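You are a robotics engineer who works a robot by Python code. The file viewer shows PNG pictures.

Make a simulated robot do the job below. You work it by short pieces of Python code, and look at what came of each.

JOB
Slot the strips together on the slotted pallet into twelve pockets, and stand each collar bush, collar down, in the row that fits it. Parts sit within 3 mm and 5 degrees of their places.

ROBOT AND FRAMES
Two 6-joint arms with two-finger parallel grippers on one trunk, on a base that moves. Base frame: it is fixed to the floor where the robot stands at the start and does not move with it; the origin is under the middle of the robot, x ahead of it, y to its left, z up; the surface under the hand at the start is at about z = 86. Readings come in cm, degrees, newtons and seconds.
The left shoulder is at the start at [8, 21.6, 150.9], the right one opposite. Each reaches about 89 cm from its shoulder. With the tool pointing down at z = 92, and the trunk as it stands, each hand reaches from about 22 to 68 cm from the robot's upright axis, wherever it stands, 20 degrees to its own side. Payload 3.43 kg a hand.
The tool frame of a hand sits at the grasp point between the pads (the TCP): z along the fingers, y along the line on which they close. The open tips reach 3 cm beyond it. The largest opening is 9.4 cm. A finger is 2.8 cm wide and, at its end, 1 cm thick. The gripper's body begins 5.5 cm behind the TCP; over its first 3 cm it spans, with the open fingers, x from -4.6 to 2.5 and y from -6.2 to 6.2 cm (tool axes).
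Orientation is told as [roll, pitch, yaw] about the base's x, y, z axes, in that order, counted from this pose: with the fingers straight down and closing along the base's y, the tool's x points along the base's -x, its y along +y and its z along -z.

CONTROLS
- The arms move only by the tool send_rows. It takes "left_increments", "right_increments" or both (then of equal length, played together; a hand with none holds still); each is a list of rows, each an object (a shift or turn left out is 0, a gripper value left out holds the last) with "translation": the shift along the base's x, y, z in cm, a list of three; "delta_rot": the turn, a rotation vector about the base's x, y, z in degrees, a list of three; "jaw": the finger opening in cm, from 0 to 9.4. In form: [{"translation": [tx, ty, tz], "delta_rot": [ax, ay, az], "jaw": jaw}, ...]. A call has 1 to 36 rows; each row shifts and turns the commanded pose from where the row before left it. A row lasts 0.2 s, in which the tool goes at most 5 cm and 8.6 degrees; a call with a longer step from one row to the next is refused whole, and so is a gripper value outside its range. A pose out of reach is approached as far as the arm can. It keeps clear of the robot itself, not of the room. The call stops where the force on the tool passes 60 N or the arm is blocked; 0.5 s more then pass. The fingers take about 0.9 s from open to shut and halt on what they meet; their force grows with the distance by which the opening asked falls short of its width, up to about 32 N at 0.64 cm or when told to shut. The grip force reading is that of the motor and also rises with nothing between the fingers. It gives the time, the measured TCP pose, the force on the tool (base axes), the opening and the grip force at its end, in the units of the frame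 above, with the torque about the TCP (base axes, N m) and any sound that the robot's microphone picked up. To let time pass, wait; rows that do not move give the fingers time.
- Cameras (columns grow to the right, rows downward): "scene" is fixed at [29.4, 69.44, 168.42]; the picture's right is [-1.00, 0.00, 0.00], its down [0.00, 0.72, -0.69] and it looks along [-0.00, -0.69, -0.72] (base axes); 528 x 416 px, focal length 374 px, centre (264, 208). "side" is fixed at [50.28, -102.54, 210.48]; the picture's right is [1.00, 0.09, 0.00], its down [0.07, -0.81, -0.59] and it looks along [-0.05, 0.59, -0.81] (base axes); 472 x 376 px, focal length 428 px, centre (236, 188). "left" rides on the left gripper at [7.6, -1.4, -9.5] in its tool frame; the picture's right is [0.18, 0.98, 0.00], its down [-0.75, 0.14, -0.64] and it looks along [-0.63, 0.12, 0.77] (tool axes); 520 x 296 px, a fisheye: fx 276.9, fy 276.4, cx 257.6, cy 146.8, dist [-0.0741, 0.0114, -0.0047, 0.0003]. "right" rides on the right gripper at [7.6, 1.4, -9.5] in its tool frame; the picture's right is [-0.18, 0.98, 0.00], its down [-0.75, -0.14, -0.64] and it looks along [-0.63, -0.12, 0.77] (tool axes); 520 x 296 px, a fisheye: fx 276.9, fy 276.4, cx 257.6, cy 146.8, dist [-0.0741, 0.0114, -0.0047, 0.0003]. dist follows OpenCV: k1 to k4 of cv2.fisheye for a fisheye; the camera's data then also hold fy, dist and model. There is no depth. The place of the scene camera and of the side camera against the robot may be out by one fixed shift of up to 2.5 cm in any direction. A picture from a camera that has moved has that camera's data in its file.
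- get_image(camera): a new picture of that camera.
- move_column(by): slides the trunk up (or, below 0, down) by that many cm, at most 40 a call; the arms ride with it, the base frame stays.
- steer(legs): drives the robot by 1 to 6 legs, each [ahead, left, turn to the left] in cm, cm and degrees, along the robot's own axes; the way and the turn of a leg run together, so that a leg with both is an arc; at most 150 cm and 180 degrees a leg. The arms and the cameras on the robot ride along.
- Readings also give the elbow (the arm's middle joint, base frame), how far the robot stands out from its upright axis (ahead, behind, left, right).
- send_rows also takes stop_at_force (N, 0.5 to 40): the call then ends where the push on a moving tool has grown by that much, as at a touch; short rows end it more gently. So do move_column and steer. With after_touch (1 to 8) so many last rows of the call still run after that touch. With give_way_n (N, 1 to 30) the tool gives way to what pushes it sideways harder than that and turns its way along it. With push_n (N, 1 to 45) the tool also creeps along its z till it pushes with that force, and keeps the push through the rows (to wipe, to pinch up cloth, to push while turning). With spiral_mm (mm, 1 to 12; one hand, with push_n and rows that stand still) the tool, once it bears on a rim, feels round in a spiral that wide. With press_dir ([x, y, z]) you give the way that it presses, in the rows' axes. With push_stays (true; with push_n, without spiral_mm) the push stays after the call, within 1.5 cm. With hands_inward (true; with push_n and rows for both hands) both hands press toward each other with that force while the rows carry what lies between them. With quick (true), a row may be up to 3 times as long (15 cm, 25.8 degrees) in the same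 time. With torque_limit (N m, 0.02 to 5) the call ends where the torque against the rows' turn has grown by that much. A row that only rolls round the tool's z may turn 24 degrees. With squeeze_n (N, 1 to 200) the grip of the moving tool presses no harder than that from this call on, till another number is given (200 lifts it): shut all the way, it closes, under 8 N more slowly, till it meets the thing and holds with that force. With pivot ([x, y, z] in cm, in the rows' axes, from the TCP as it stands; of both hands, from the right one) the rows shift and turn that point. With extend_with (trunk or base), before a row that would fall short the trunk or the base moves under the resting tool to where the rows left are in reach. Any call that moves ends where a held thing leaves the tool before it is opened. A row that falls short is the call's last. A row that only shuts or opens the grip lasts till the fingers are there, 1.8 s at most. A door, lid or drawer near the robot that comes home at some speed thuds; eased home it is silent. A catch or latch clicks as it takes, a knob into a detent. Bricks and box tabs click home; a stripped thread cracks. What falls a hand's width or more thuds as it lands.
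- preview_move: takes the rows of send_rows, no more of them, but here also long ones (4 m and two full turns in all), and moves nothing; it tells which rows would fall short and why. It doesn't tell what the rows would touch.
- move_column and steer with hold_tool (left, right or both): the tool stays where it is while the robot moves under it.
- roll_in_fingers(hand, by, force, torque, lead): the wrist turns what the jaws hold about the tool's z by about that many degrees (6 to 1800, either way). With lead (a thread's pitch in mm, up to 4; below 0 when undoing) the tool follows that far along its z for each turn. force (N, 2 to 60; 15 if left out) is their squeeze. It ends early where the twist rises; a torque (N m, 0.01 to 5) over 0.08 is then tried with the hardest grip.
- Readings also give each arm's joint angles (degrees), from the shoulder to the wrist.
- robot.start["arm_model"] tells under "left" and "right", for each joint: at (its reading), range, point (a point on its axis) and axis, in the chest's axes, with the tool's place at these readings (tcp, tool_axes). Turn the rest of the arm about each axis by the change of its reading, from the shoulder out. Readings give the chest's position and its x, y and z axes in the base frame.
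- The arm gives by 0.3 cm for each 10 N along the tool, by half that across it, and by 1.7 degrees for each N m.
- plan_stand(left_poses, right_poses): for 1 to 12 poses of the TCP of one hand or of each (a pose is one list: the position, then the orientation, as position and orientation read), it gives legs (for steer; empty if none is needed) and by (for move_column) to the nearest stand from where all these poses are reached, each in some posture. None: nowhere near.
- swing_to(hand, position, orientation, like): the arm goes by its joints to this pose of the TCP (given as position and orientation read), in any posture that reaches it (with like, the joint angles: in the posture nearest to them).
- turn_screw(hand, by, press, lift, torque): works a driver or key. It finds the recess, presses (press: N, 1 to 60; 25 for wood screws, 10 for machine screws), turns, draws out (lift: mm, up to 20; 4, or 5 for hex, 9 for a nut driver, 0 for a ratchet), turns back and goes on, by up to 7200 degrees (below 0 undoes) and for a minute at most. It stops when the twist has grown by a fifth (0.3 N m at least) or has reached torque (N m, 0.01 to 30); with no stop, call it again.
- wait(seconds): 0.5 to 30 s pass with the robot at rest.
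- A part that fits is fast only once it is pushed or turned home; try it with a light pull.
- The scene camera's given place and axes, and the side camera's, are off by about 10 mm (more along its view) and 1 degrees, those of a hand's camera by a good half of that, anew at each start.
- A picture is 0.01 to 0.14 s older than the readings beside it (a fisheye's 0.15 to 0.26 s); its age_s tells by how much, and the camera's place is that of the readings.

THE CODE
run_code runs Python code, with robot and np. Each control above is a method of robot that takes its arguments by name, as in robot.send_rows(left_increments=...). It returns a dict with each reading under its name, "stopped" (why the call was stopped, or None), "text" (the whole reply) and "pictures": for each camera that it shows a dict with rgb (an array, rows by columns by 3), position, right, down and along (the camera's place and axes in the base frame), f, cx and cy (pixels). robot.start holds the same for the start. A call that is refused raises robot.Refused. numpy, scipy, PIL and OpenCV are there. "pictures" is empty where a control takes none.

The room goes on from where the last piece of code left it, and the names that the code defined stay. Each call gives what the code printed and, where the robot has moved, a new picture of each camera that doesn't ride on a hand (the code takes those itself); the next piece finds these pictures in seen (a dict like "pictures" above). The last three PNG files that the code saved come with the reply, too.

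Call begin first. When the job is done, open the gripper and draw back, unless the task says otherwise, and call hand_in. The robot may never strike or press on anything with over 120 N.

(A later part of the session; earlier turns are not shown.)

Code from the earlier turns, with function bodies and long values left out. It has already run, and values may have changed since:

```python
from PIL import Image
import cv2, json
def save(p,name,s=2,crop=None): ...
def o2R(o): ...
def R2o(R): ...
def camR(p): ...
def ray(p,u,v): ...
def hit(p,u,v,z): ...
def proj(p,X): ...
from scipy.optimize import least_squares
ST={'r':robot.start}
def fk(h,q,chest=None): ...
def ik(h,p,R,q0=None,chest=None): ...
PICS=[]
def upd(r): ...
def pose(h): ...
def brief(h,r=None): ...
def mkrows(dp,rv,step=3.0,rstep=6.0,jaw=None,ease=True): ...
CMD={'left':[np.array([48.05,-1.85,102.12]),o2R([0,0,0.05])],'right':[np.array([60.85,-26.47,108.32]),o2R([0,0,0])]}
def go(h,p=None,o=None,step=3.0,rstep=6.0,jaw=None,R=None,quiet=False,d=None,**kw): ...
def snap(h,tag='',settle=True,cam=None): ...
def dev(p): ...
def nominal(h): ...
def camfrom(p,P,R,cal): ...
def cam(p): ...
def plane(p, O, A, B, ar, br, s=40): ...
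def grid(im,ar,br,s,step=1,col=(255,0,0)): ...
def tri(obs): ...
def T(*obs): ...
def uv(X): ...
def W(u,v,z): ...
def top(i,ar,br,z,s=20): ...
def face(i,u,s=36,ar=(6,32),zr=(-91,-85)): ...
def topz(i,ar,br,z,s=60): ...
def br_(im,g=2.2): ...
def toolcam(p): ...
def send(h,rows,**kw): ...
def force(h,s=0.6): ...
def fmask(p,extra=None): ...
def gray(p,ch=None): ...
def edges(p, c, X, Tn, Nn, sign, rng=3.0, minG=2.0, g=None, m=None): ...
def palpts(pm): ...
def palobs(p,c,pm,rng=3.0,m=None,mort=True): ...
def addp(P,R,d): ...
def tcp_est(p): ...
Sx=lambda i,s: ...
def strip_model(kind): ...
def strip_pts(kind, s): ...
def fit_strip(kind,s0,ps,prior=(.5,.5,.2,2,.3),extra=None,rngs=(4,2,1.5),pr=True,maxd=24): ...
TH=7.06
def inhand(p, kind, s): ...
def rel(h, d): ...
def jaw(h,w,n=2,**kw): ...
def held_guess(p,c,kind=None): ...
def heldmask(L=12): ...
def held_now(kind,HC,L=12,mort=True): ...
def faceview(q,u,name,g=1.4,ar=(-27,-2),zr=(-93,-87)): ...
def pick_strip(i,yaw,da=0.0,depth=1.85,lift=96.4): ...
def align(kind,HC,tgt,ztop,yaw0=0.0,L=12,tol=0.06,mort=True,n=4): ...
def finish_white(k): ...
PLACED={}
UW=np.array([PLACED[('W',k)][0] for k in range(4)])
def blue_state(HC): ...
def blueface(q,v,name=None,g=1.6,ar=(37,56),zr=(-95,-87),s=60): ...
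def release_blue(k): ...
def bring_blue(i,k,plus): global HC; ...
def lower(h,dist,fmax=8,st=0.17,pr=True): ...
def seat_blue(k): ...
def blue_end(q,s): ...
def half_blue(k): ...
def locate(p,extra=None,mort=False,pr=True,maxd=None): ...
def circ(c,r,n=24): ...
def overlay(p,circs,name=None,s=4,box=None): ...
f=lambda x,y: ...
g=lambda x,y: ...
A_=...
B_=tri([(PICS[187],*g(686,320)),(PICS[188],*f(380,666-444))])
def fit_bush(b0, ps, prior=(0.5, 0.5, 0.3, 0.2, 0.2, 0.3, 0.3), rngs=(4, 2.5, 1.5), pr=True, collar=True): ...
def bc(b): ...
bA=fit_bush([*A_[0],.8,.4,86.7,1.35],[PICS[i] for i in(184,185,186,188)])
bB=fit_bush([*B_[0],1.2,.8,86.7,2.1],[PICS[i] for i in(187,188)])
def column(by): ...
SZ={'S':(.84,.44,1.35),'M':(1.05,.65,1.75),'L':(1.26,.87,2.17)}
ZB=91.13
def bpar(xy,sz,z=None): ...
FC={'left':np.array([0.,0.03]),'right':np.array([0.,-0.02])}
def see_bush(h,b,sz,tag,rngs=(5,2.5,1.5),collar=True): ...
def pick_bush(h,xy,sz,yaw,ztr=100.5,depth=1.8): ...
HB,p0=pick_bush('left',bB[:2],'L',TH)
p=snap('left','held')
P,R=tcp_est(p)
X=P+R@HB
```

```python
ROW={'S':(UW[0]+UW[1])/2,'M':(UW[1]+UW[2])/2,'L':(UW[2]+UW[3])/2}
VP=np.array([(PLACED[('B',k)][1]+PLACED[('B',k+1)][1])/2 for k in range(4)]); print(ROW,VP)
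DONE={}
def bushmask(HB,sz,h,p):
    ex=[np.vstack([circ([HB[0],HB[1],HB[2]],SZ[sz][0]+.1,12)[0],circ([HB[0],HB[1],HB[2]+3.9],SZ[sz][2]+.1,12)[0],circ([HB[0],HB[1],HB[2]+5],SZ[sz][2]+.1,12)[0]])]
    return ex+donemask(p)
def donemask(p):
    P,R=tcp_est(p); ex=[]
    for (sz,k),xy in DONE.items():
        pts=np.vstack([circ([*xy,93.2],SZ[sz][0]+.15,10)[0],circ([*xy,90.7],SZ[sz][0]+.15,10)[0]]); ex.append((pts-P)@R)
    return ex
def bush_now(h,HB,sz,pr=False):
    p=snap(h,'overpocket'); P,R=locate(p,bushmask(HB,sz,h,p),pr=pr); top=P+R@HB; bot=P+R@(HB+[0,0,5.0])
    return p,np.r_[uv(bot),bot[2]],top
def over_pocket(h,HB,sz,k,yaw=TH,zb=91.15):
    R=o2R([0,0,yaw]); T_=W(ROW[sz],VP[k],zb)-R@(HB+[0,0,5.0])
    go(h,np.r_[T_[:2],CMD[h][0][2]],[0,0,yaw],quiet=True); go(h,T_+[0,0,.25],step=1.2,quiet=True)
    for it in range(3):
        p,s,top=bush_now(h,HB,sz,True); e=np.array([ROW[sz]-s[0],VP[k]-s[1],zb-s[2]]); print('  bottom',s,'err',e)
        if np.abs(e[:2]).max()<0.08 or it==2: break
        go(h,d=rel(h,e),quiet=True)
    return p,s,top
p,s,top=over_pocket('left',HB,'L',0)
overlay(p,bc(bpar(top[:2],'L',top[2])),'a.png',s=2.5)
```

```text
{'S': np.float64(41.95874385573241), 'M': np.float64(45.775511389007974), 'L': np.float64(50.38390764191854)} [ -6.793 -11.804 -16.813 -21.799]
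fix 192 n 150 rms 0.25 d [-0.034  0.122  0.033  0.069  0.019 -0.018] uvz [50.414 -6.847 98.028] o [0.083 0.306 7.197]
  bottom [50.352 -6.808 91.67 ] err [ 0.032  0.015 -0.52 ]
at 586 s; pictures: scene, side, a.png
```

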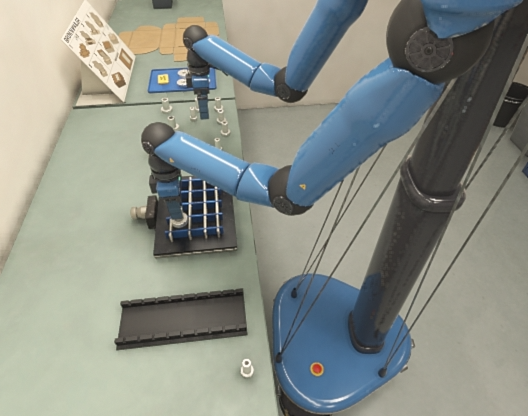

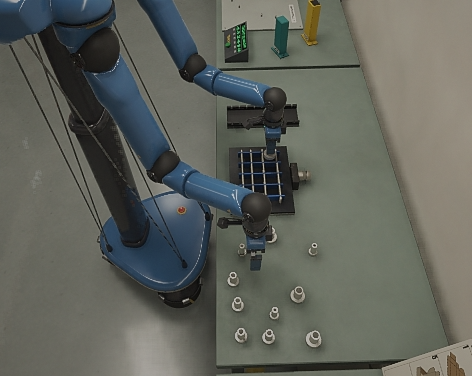

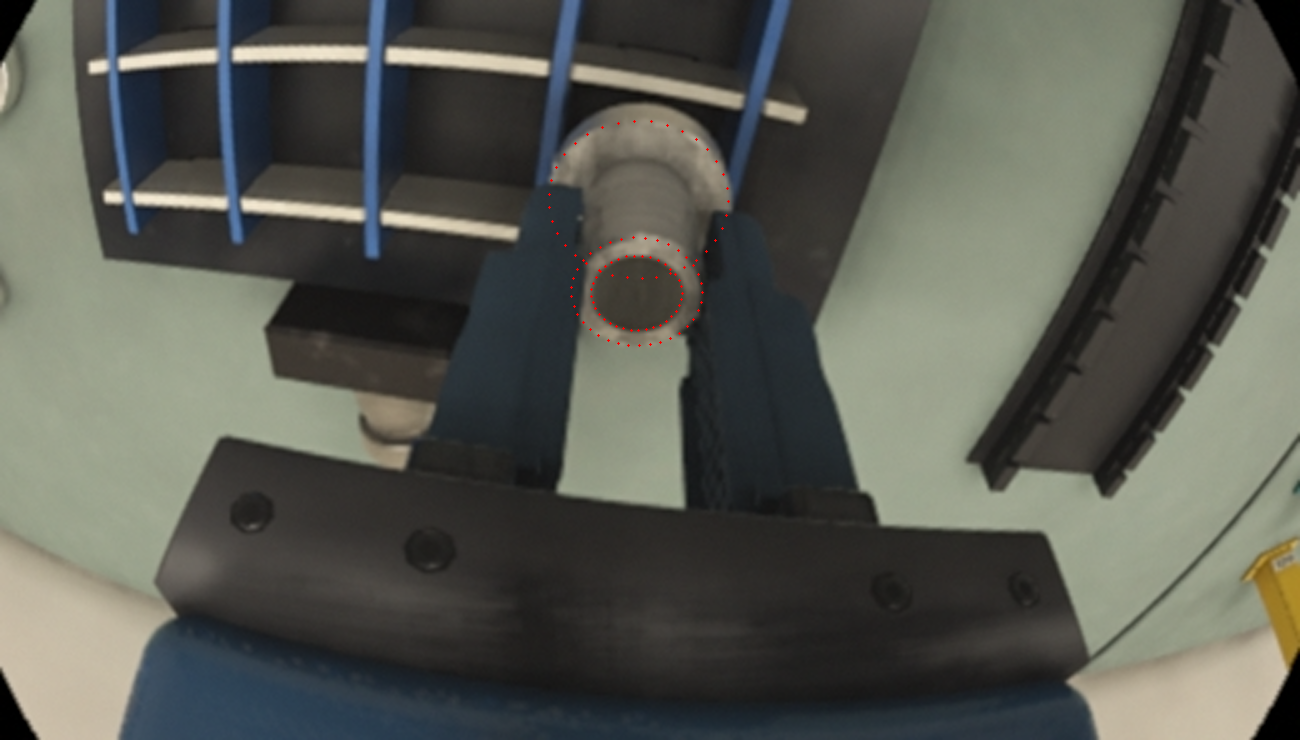

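```python
lower('left',4.2,3,0.22)
p,s,top=bush_now('left',HB,'L',True); print(s)
overlay(p,bc(bpar(top[:2],'L',top[2])),'a.png',s=2.5)
```

```text
dz,F: 0.2(0,0,-3) 0.4(0,-1,-2) 0.7(-1,-0,-2) 0.9(-1,-1,-2) 1.1(0,-0,-2) 1.3(-0,1,-1) 1.5(0,1,-2) 1.8(-1,0,-1) 2.0(0,1,-1) 2.2(-0,0,-2) 2.4(0,0,-2) 2.6(-0,1,-3) 2.9(-1,-0,-2) 3.1(0,0,-3) 3.3(0,0,-2) 3.5(-0,1,3) 3.7(0,0,8)
fix 193 n 187 rms 0.29 d [-0.046 -0.054 -0.061 -0.052 -0.018 -0.015] uvz [50.39  -6.979 94.597] o [0.033 0.124 7.104]
[50.349 -6.945 88.238]
at 605 s; pictures: scene, side, a.png
```

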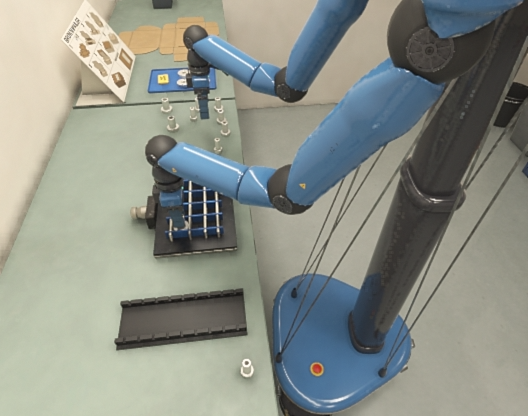

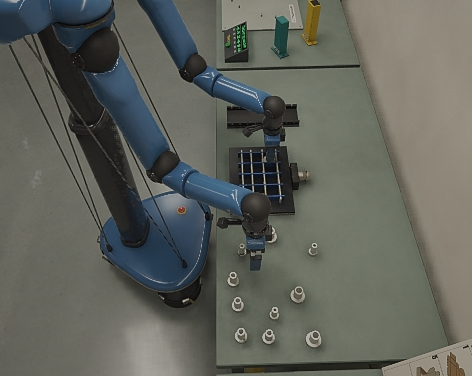

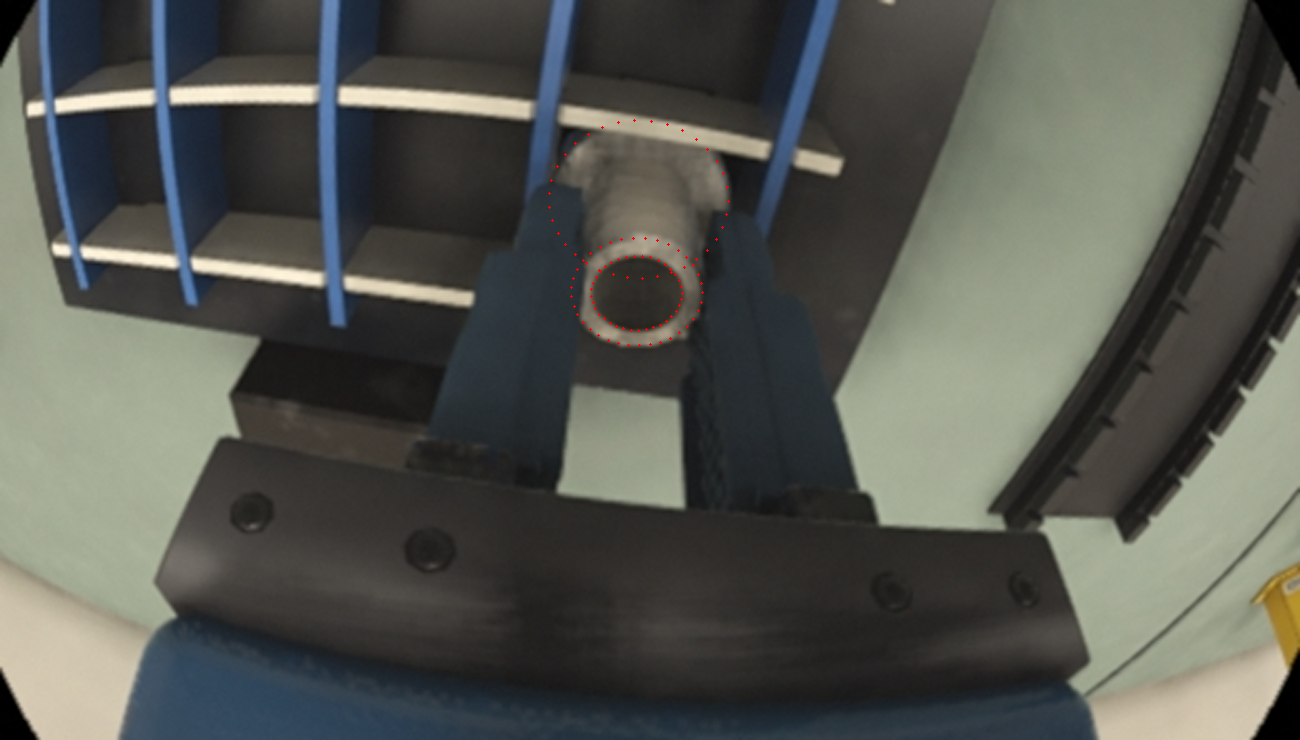

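```python
def release_bush(h,sz,k,ztr=100.5):
    F,_=force(h); go(h,d=[0,0,max(0,(F[2]-1)*0.03)],quiet=True)
    jaw(h,2*SZ[sz][0]+1.0); go(h,d=[0,0,2.8],step=0.8,quiet=True)
    xy=W(ROW[sz],VP[k],0)[:2]; DONE[(sz,k)]=xy
    p=snap(h,'placed'); locate(p,donemask(p),pr=False)
    b=fit_bush(bpar(xy,sz,93.2),[p],prior=(.5,.5,.05,.1,.1,.15,.1),rngs=(5,2.5,1.5),collar=False); print('PLACED',sz,k,'off',uv(b)-[ROW[sz],VP[k]])
    go(h,np.r_[CMD[h][0][:2],ztr],quiet=True); return p,b
p,b=release_bush('left','L',0); overlay(p,bc(b),'a.png',s=2.5)
HB,p0=pick_bush('left',bA[:2],'S',TH)
p,s,top=over_pocket('left',HB,'S',0)
overlay(p,bc(bpar(top[:2],'S',top[2])),'b.png',s=2.5)
```

```text
bush [50.889 -0.668 93.2    1.261  0.888 89.25   2.17 ] n 45 rms 0.72
PLACED L 0 off [ 0.037 -0.124]
bush [31.682 37.051 91.141  0.815  0.481 87.146  1.374] n 61 rms 0.47
  hover in tool [-0.044  0.106  4.614]
bush [31.679 37.064 91.144  0.814  0.488 87.141  1.378] n 59 rms 0.63
  pre in tool [-0.063  0.03   1.26 ]
closed 1.69 (array([-0.4, -0.7,  0.7]), array([ 0.01, -0.04, -0.02]))
!! off target by 0.5146398376691064
fix 197 n 151 rms 0.21 d [ 0.013 -0.022 -0.05  -0.04  -0.019  0.016] uvz [41.862 -6.9   97.992] o [0.017 0.263 7.174]
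  bottom [41.897 -6.868 91.733] err [ 0.062  0.075 -0.583]
at 628 s; pictures: scene, side, a.png, b.png
```

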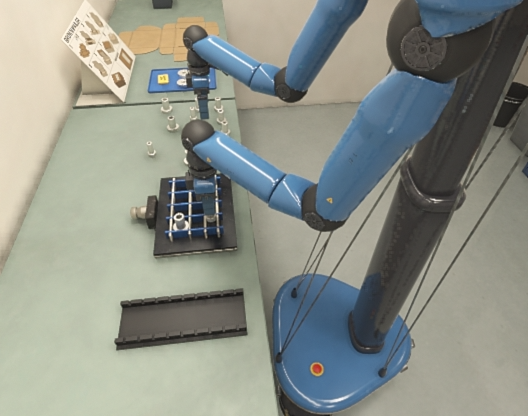

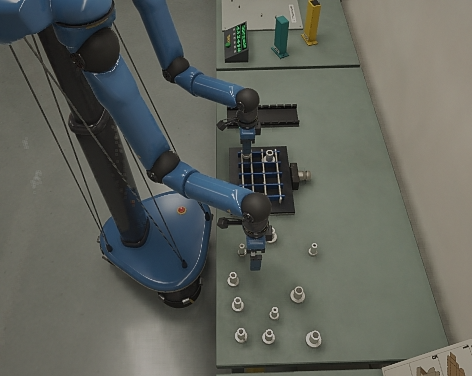

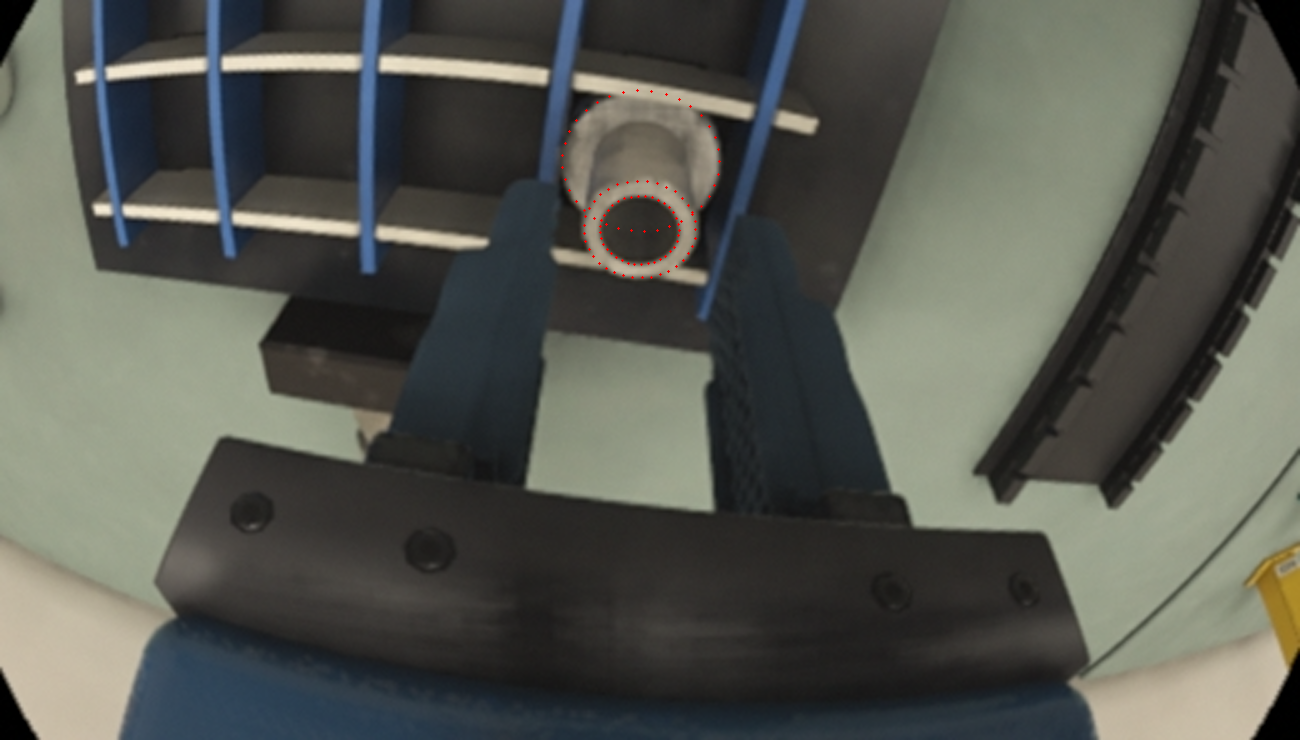

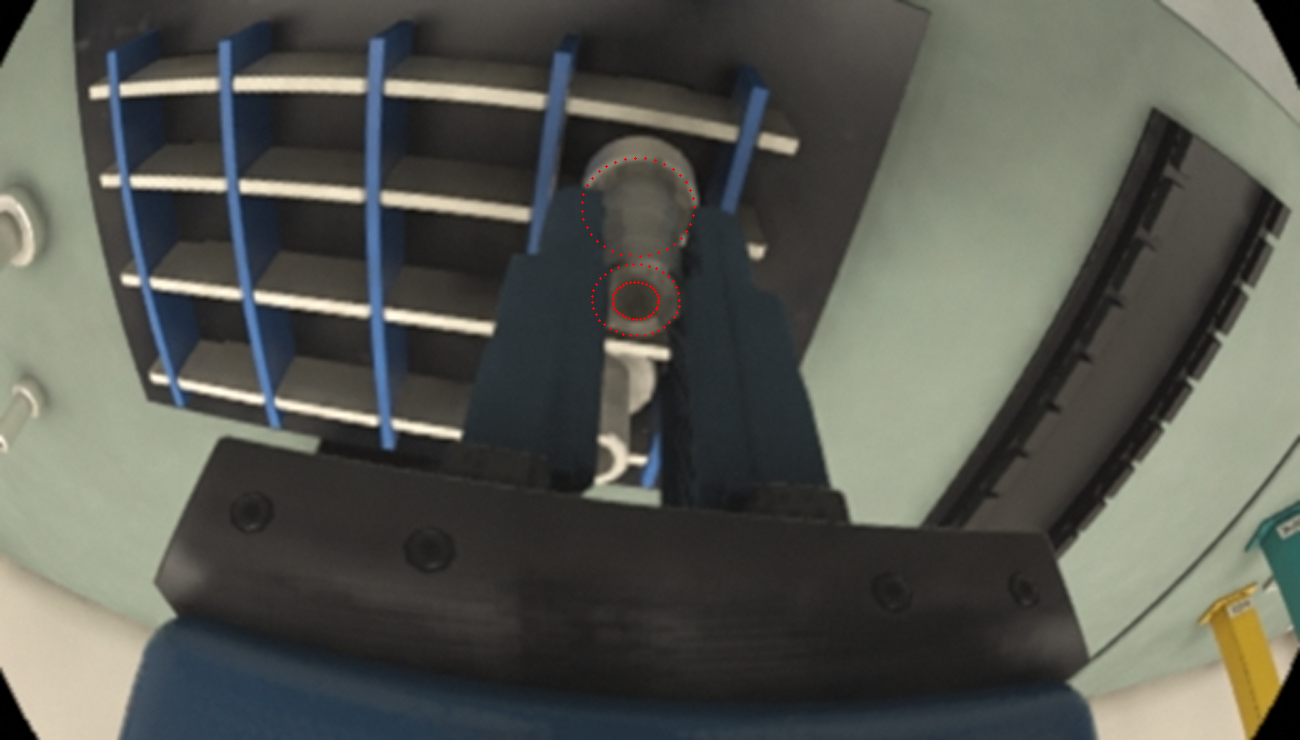

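```python
def set_down(h,HB,sz,k,s):
    d,F=lower(h,s[2]-88.85,3,0.25)
    p,s,top=bush_now(h,HB,sz); print('  mid',s,F)
    if s[2]>89.3: print('CAUGHT'); return False,p,s,top
    for it in range(2):
        e=np.array([ROW[sz]-s[0],VP[k]-s[1],0])
        if np.abs(e).max()<0.1: break
        go(h,d=rel(h,e*[0.7,0.9,0]),quiet=True); p,s,top=bush_now(h,HB,sz); print('  trim',s,force(h)[0])
    d,F=lower(h,1.4,2.5,0.15)
    p,s,top=bush_now(h,HB,sz); print('  end',s,'off',s[0]-ROW[sz],s[1]-VP[k])
    return (s[2]<88.42 and F[2]>2.5 and abs(s[1]-VP[k])<0.2),p,s,top
go('left',d=rel('left',[0.05,0.07,0]),quiet=True)
ok,p,s,top=set_down('left',HB,'S',0,s); print(ok)
if ok: p,b=release_bush('left','S',0); overlay(p,bc(b),'a.png',s=2.5)
```

```text
dz,F: 0.2(1,-0,-1) 0.5(-1,1,-2) 0.8(-0,1,-2) 1.0(-0,-0,-1) 1.2(1,1,-2) 1.5(0,0,-1) 1.8(-0,0,-2) 2.0(0,-0,-2) 2.2(0,0,-0) 2.5(1,0,-1) 2.8(0,0,-1) 3.0(0,-0,-1)
  mid [42.027 -6.838 88.602] [ 0.1 -0.5 -1.3]
  dz,F: 0.1(-0,-1,-1) 0.3(1,-1,-1) 0.5(-1,-0,2) 0.6(0,-1,4)
  end [42.045 -6.907 88.251] off 0.08630411550432626 -0.11408528482512459
True
bush [42.602 -1.684 93.202  0.908  0.482 89.25   1.35 ] n 45 rms 0.76
PLACED S 0 off [ 0.113 -0.114]
at 651 s; pictures: scene, side, a.png
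```

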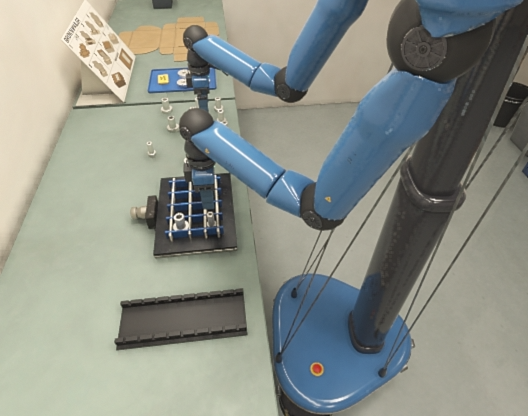

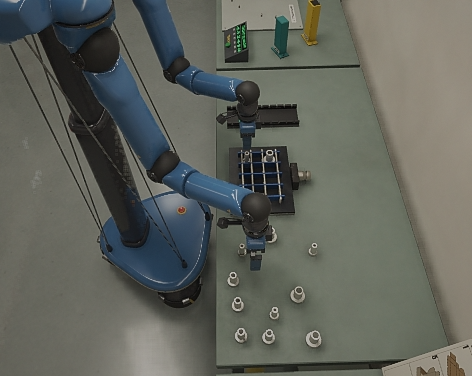

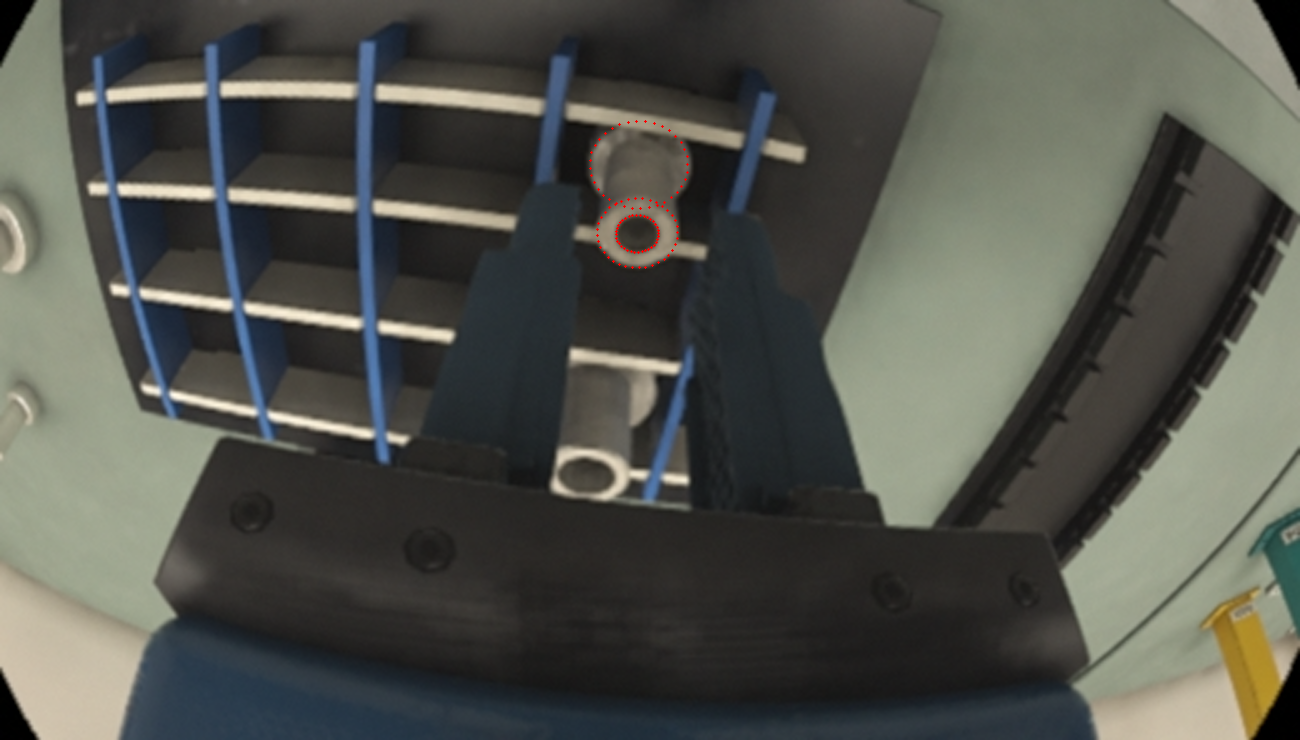

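```python
go('left',[42,32,101],[0,0,7],quiet=True)
n1=len(PICS)
for p_,y_ in [([38,-38,102],-10),([52,-36,102],0),([54,-50,102],-15),([40,-52,102],-20),([44,-54,102],-60)]:
    go('right',p_,[0,0,y_],jaw=9.4,quiet=True); dev(snap('right','bush'))
ims=[grid(plane(PICS[i],[0,0,ZB],[1,0,0],[0,1,0],(34,76),(-72,-24),10),(34,76),(-72,-24),10,4) for i in range(n1,n1+5)]
Image.fromarray(np.vstack([np.hstack(ims[:3]),np.hstack(ims[3:]+[0*ims[0]])])).save('a.png'); print(n1)
```

```text
201 cmd [ 38. -38. 102.] meas-cmd [ 0.08 -0.12 -0.01] [ 0.064 -0.214  0.   ] cam in tool [ 7.708  1.474 -9.304] fk-meas [-0.052  0.126  0.069] [  0.01   0.05 149.94]
202 cmd [ 52. -36. 102.] meas-cmd [ 0.22  0.01 -0.16] [-0.2 -0.1 -0. ] cam in tool [ 7.634  1.518 -9.269] fk-meas [-0.012  0.03   0.082] [  0.08   0.04 149.94]
203 cmd [ 54. -50. 102.] meas-cmd [-0.07  0.1  -0.28] [ 0.052  0.193 -0.   ] cam in tool [ 7.604  1.481 -9.234] fk-meas [-0.028 -0.03   0.016] [  0.05  -0.   149.94]
204 cmd [ 40. -52. 102.] meas-cmd [-0.19  0.13 -0.33] [-0.128 -0.06  -0.   ] cam in tool [ 7.561  1.535 -9.406] fk-meas [0.102 0.006 0.178] [  0.01   0.04 149.94]
205 cmd [ 44. -54. 102.] meas-cmd [ 0.26  0.12 -0.17] [ 0.  0. -0.] cam in tool [ 7.646  1.297 -9.22 ] fk-meas [-0.231 -0.082 -0.079] [  0.04   0.03 149.94]
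201
at 665 s; pictures: scene, side, a.png
```

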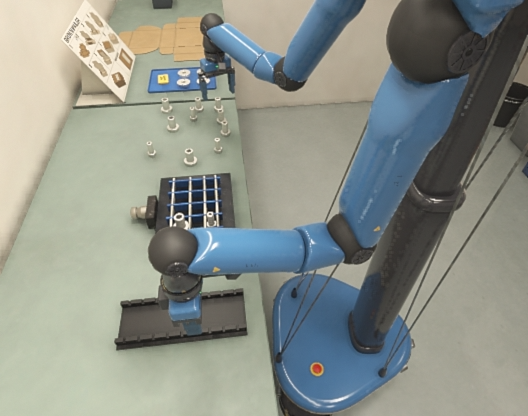

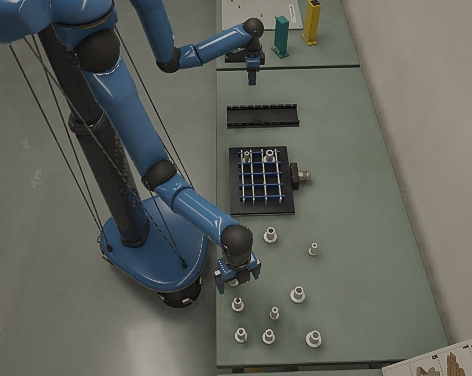

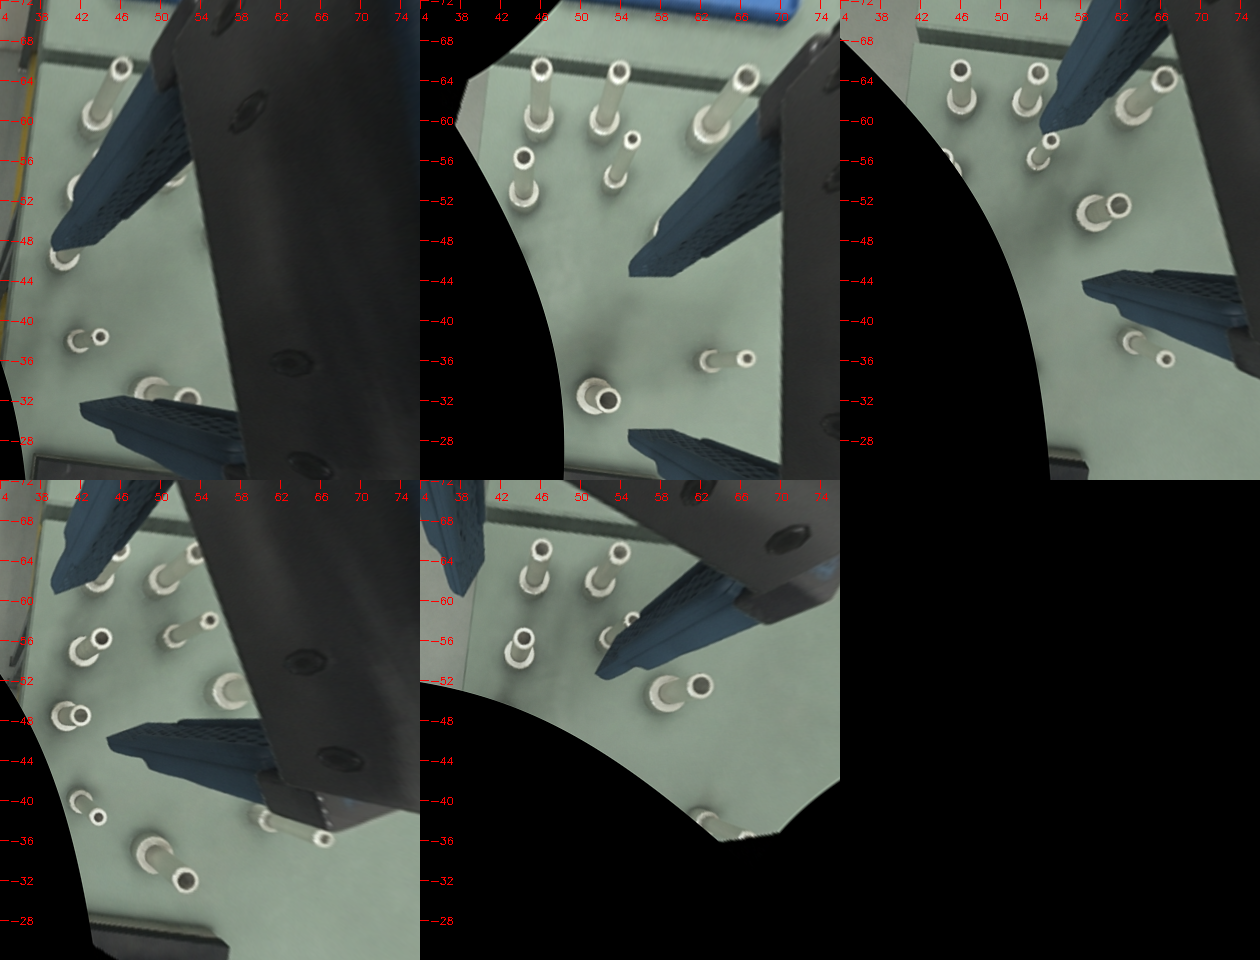

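```python
BS={'L1':(52.8,-32.0),'L2':(62.0,-51.5),'L3':(66.6,-64.2),'S1':(43.9,-38.3),'S2':(66.6,-36.2),'S3':(55.1,-58.1),'M0':(42.0,-48.5),'M1':(44.3,-56.2),'M2':(46.1,-65.1),'M3':(53.9,-64.8)}
for n,xy in BS.items():
    print(n,end=' '); b=fit_bush(bpar(xy,n[0]),PICS[201:206],prior=(.5,.5,.2,.3,.3,.2,.4),rngs=(3,2,1.5)); BS[n]=b[:2]
def do_bush(h,n,k,ztr=100.5,yaw=TH):
    global HB
    sz=n[0]; HB,p0=pick_bush(h,BS[n],sz,yaw,ztr)
    p,s,top=over_pocket(h,HB,sz,k)
    im1=overlay(p,bc(bpar(top[:2],sz,top[2])),s=2.5)[:500,250:1050]
    ok,p,s,top=set_down(h,HB,sz,k,s); print('ok',ok)
    if ok: p,b=release_bush(h,sz,k,ztr); im2=overlay(p,bc(b),s=2.5)[:500,250:1050]
    else: im2=overlay(p,bc(bpar(top[:2],sz,top[2])),s=2.5)[:500,250:1050]
    Image.fromarray(np.hstack([im1,im2])).save(n+'.png'); return ok
CMD['right'][0]=CMD['right'][0]+[0.05,0.03,-0.18]
go('right',[48,-40,101],[0,0,TH],quiet=True)
do_bush('right','L1',1)
```

```text
L1 bush [ 52.806 -31.993  91.059   1.252   0.873  87.094   2.166] n 147 rms 0.97
L2 bush [ 61.548 -51.373  91.6     1.212   0.837  87.755   2.122] n 128 rms 0.72
L3 bush [ 66.509 -64.139  91.21    1.331   0.783  87.218   2.164] n 55 rms 0.69
S1 bush [ 43.826 -38.36   91.283   0.815   0.448  87.34    1.354] n 125 rms 1.09
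S2 bush [ 66.501 -36.171  91.242   0.875   0.431  87.349   1.372] n 132 rms 0.62
S3 bush [ 55.098 -57.954  91.252   0.859   0.439  87.262   1.34 ] n 129 rms 0.95
M0 bush [ 42.046 -48.497  91.097   1.021   0.674  87.356   1.762] n 74 rms 0.52
M1 bush [ 44.326 -56.31   90.96    1.046   0.656  87.082   1.766] n 201 rms 1.16
M2 bush [ 46.057 -64.924  91.309   1.067   0.643  87.403   1.762] n 231 rms 0.79
M3 bush [ 53.789 -64.571  91.339   1.072   0.64   87.441   1.775] n 178 rms 0.81
bush [ 52.768 -31.96   91.13    1.252   0.89   87.183   2.185] n 65 rms 0.82
  hover in tool [ 0.04  -0.071  4.443]
bush [ 52.739 -31.934  91.123   1.202   0.888  87.205   2.204] n 60 rms 0.50
  pre in tool [0.083 0.095 1.007]
closed 2.5 (array([ 0. , -0.3,  0.4]), array([-0.03,  0.01,  0.02]))
fix 208 n 256 rms 0.24 d [-0.02   0.094  0.018 -0.004  0.026 -0.018] uvz [ 50.489 -11.603  97.433] o [-0.019  0.229  7.243]
  bottom [ 50.382 -11.625  91.426] err [ 0.002 -0.179 -0.276]
fix 209 n 255 rms 0.24 d [-0.032 -0.012 -0.027 -0.04   0.054  0.032] uvz [ 50.464 -11.837  97.099] o [-0.039  0.244  7.213]
  bottom [ 50.355 -11.861  91.092] err [0.029 0.057 0.058]
  dz,F: 0.2(-1,-0,-3) 0.5(0,-0,-2) 0.8(-0,0,-3) 1.0(-0,0,-3) 1.2(-1,0,-2) 1.5(-0,1,-2) 1.8(1,-0,-2) 2.0(-0,0,-2) 2.2(0,0,-2)
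  mid [ 50.345 -11.924  88.818] [ 0.1  0.4 -1.8]
  trim [ 50.394 -11.815  88.924] [ 0.5 -0.7 -2.6]
  dz,F: 0.1(-1,1,-2) 0.3(-0,-0,-2) 0.5(1,-1,-2) 0.6(-1,0,-0) 0.8(-1,-0,1) 0.9(-2,-1,5)
  end [ 50.422 -11.731  88.277] off 0.03837979186483409 0.07341824995608803
ok True
bush [51.657 -5.431 93.202  1.263  0.892 89.25   2.17 ] n 44 rms 0.70
PLACED L 1 off [0.214 0.065]
at 708 s; pictures: scene, side, L1.png
```

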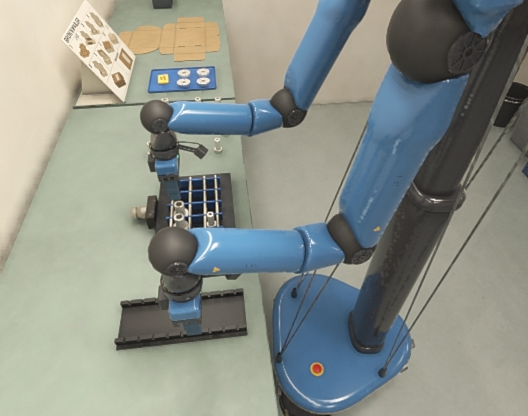

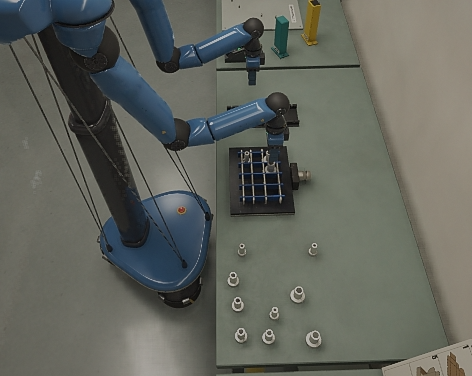

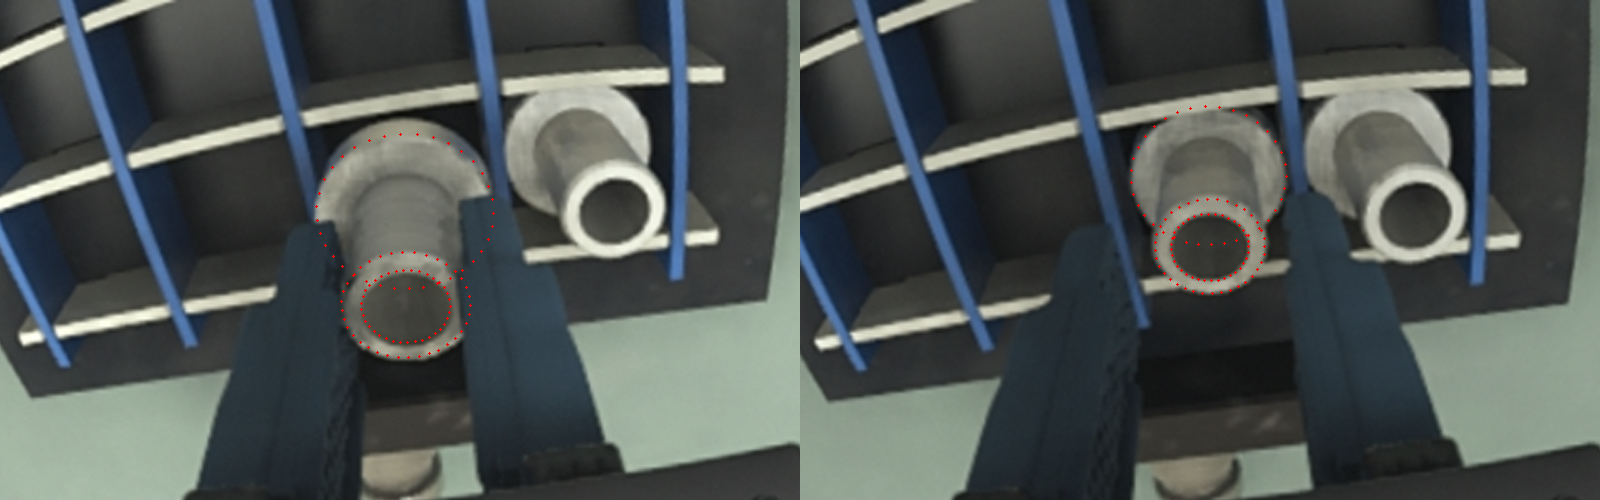

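```python
ok=do_bush('right','M0',0)
if ok: ok=do_bush('right','S1',1)
```

```text
bush [ 42.19  -48.5    91.131   1.018   0.684  87.193   1.797] n 63 rms 0.67
  hover in tool [-0.069  0.035  4.287]
bush [ 42.266 -48.482  91.126   1.003   0.692  87.214   1.824] n 62 rms 0.63
  pre in tool [-0.078 -0.027  1.209]
closed 2.08 (array([-0.3, -0.1, -0.1]), array([ 0.  ,  0.01, -0.02]))
fix 216 n 339 rms 0.24 d [-0.067  0.105  0.008  0.007 -0.022  0.013] uvz [45.66  -6.577 97.409] o [-0.12  -0.198  7.245]
  bottom [45.759 -6.61  91.201] err [ 0.016 -0.183 -0.051]
fix 217 n 339 rms 0.24 d [-0.094  0.027 -0.054 -0.018 -0.036 -0.008] uvz [45.623 -6.7   97.383] o [-0.145 -0.217  7.243]
  bottom [45.725 -6.736 91.175] err [ 0.051 -0.057 -0.025]
  dz,F: 0.2(1,-1,-1) 0.5(0,-0,-2) 0.8(-0,-1,-2) 1.0(-0,0,-2) 1.2(0,-0,-1) 1.5(0,0,-2) 1.8(1,-2,-1) 2.0(1,0,-1) 2.2(0,1,-1) 2.5(0,-0,-1)
  mid [45.775 -6.901 88.705] [ 0.4 -0.1 -1.3]
  trim [45.821 -6.8   88.722] [-0.3 -1.  -1.9]
  dz,F: 0.1(0,0,-1) 0.3(0,-0,-2) 0.5(1,0,-2) 0.6(0,0,1) 0.8(-1,-1,4)
  end [45.78  -6.778 88.283] off 0.004717796561216403 0.014653555718042277
ok True
bush [46.283 -1.088 93.201  1.072  0.689 89.25   1.75 ] n 46 rms 0.88
PLACED M 0 off [0.022 0.025]
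bush [ 43.961 -38.308  91.128   0.827   0.484  87.2     1.397] n 63 rms 0.81
  hover in tool [-0.072 -0.069  4.203]
bush [ 44.093 -38.326  91.126   0.81    0.488  87.213   1.416] n 64 rms 0.50
  pre in tool [-0.095  0.017  1.173]
closed 1.69 (array([ 0. , -0.4, -0.1]), array([ 0.02, -0.02,  0.01]))
fix 224 n 264 rms 0.25 d [-0.075  0.083 -0.042  0.03  -0.012  0.059] uvz [ 41.965 -11.567  97.296] o [-0.066 -0.066  7.295]
  bottom [ 42.067 -11.594  91.123] err [-0.109 -0.21   0.027]
fix 225 n 262 rms 0.22 d [-0.086 -0.023 -0.057  0.002  0.014  0.048] uvz [ 41.829 -11.787  97.374] o [-0.083 -0.08   7.285]
  bottom [ 41.933 -11.815  91.201] err [ 0.026  0.011 -0.051]
  dz,F: 0.2(0,-0,-2) 0.5(-0,0,-1) 0.8(0,0,-2) 1.0(-0,1,-1) 1.2(1,-0,-1) 1.5(-0,0,-2) 1.8(-1,-0,-2) 2.0(1,-0,-1) 2.2(0,1,-1) 2.5(1,-0,-1)
  mid [ 41.94  -11.848  88.775] [ 1.2 -0.1 -0.8]
  dz,F: 0.1(1,0,-2) 0.3(0,-0,-1) 0.5(-0,0,-1) 0.6(0,-1,2) 0.8(1,-1,4)
  end [ 42.018 -11.876  88.287] off 0.059079965901354115 -0.07143817838800004
ok True
bush [43.166 -6.656 93.201  0.873  0.488 89.25   1.35 ] n 45 rms 0.74
PLACED S 1 off [ 0.062 -0.107]
at 789 s; pictures: scene, side, M0.png, S1.png
```

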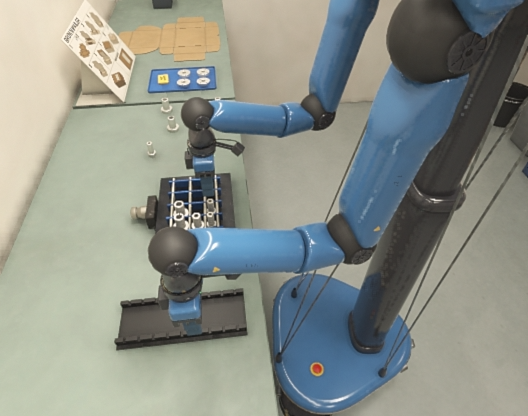

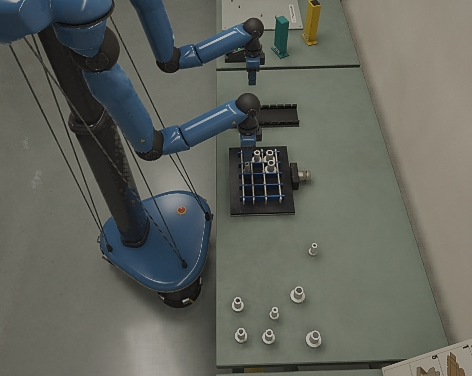

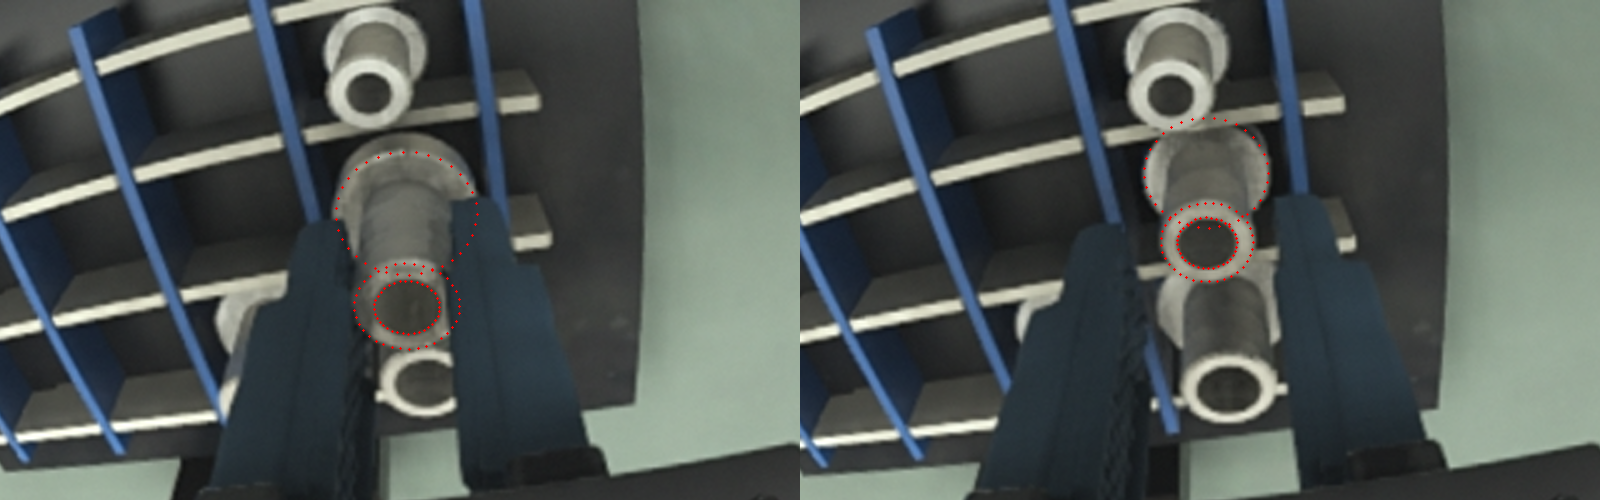

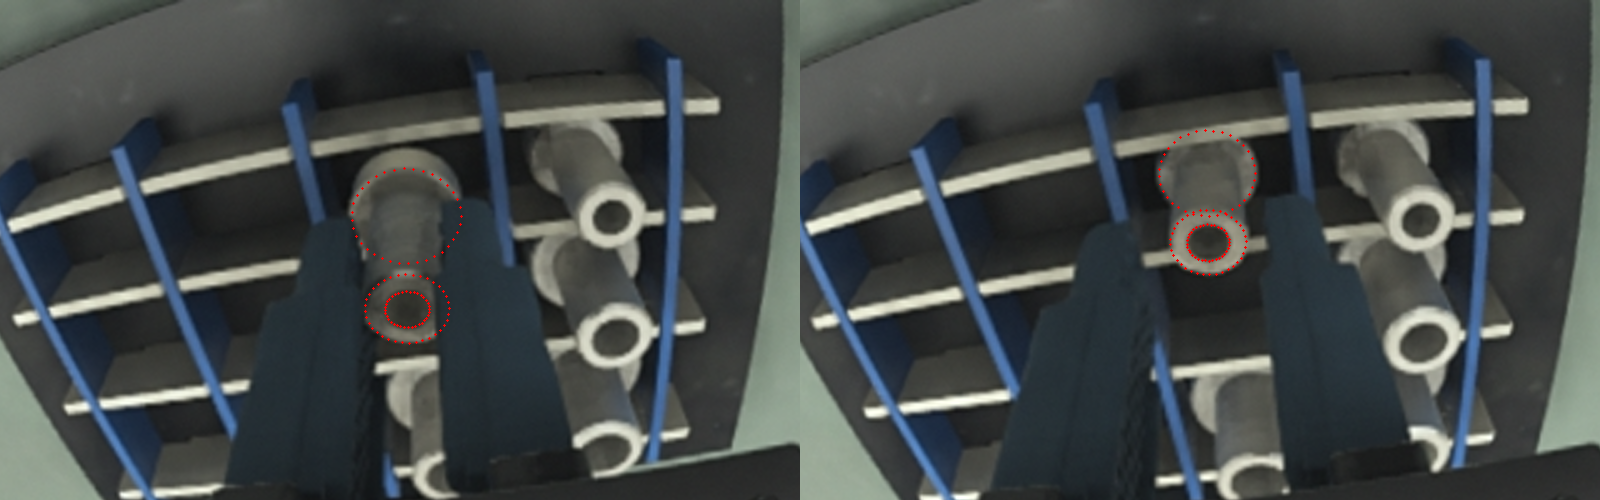

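```python
FC['right']=np.array([0.,-0.05])
ok=do_bush('right','M1',1)
rest=['L2','L3','S2','S3','M2','M3']
for sh in ([3,-25],[3,-28],[5,-25]):
  for cz in (150,147,145):
    ch=np.array([sh[0],sh[1],cz]); out=[]
    for P_ in [np.r_[BS[n],92.1] for n in rest]+[W(ROW['L'],VP[2],94.2),W(ROW['S'],VP[3],100.3),np.r_[BS['M2'],100.3]]:
        q,mg,er=ik('right',P_,o2R([0,0,TH]),q0=[5,31,0,78,0,-100,-5],chest=ch); out.append('%d/%d%s'%(q[3],q[5],'!' if er>.01 else ''))
    print(sh,cz,out)
print(robot.plan_stand(right_poses=[[*BS[n],92.1,0,0,TH] for n in rest]+[[*W(ROW['L'],VP[2],94.2),0,0,TH]])['text'])
print(ST['r']['stands out'],ST['r']['robot x, y, heading'])
save(robot.get_image(camera='side')['pictures']['side'],'a.png',4,(80,160,280,376))
```

```text
bush [ 44.252 -56.177  91.122   1.036   0.685  87.216   1.787] n 62 rms 0.66
  hover in tool [ 0.207 -0.05   4.163]
bush [ 44.345 -56.142  91.13    1.016   0.688  87.202   1.82 ] n 56 rms 0.64
  pre in tool [-0.133 -0.129  1.191]
closed 2.11 (array([-0.3,  0.1,  0.3]), array([0.08, 0.03, 0.04]))
fix 231 n 306 rms 0.21 d [-0.076  0.004  0.004 -0.032  0.009 -0.072] uvz [ 45.654 -11.6    97.421] o [-0.016  0.012  7.258]
  bottom [ 45.786 -11.651  91.231] err [-0.01  -0.153 -0.081]
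fix 232 n 307 rms 0.22 d [-0.076  0.038 -0.001 -0.004 -0.017 -0.059] uvz [ 45.581 -11.691  97.256] o [-0.024  0.001  7.259]
  bottom [ 45.714 -11.743  91.065] err [ 0.062 -0.061  0.085]
  dz,F: 0.2(-0,0,-2) 0.5(0,-0,-1) 0.8(-1,0,-2) 1.0(-0,-1,-2) 1.2(-0,0,-0) 1.5(0,0,-1) 1.8(0,-0,-2) 2.0(0,-0,-2) 2.2(1,0,-1)
  mid [ 45.691 -11.708  88.941] [ 1.3  0.2 -1.4]
  dz,F: 0.1(2,-1,-1) 0.3(0,-0,-2) 0.5(1,-0,-2) 0.6(0,-0,-1) 0.8(0,-0,1) 0.9(-1,-1,6)
  end [ 45.765 -11.81   88.303] off -0.01053709305231365 -0.005969498343983304
ok True
bush [46.86  -5.977 93.201  1.095  0.687 89.25   1.75 ] n 45 rms 0.88
PLACED M 1 off [-0.005  0.113]
[3, -25] 150 ['57/-84', '12/-63!', '27/-71', '73/-89', '87/-93', '71/-89', '48/-82', '89/-105', '100/-107']
[3, -25] 147 ['64/-90', '29/-74', '41/-80', '79/-95', '92/-98', '77/-94', '56/-89', '93/-110', '104/-113']
[3, -25] 145 ['69/-94', '38/-81', '48/-85', '82/-99', '95/-102', '80/-98', '60/-93', '96/-113', '107/-116']
[3, -28] 150 ['58/-84', '12/-63!', '18/-66', '75/-90', '89/-93', '73/-90', '37/-77', '84/-103', '103/-108']
[3, -28] 147 ['65/-90', '36/-78', '38/-79', '80/-95', '94/-99', '79/-95', '47/-85', '88/-108', '107/-113']
[3, -28] 145 ['69/-94', '43/-83', '44/-84', '84/-99', '98/-102', '83/-99', '52/-89', '91/-111', '109/-117']
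[5, -25] 150 ['64/-86', '29/-72', '42/-77', '78/-91', '90/-93', '75/-90', '54/-85', '92/-106', '104/-108']
[5, -25] 147 ['70/-92', '42/-81', '51/-85', '83/-96', '95/-99', '81/-96', '61/-91', '96/-111', '108/-113']
[5, -25] 145 ['74/-96', '48/-86', '56/-89', '87/-100', '99/-102', '85/-99', '65/-95', '99/-114', '110/-117']
legs: [[15.0, -22.5, 0.0]]
by: -10.0
[51.7, 33.2, 37.0, 30.6] [0.03, -0.24, -0.1]
at 829 s; pictures: scene, side, M1.png, a.png
```

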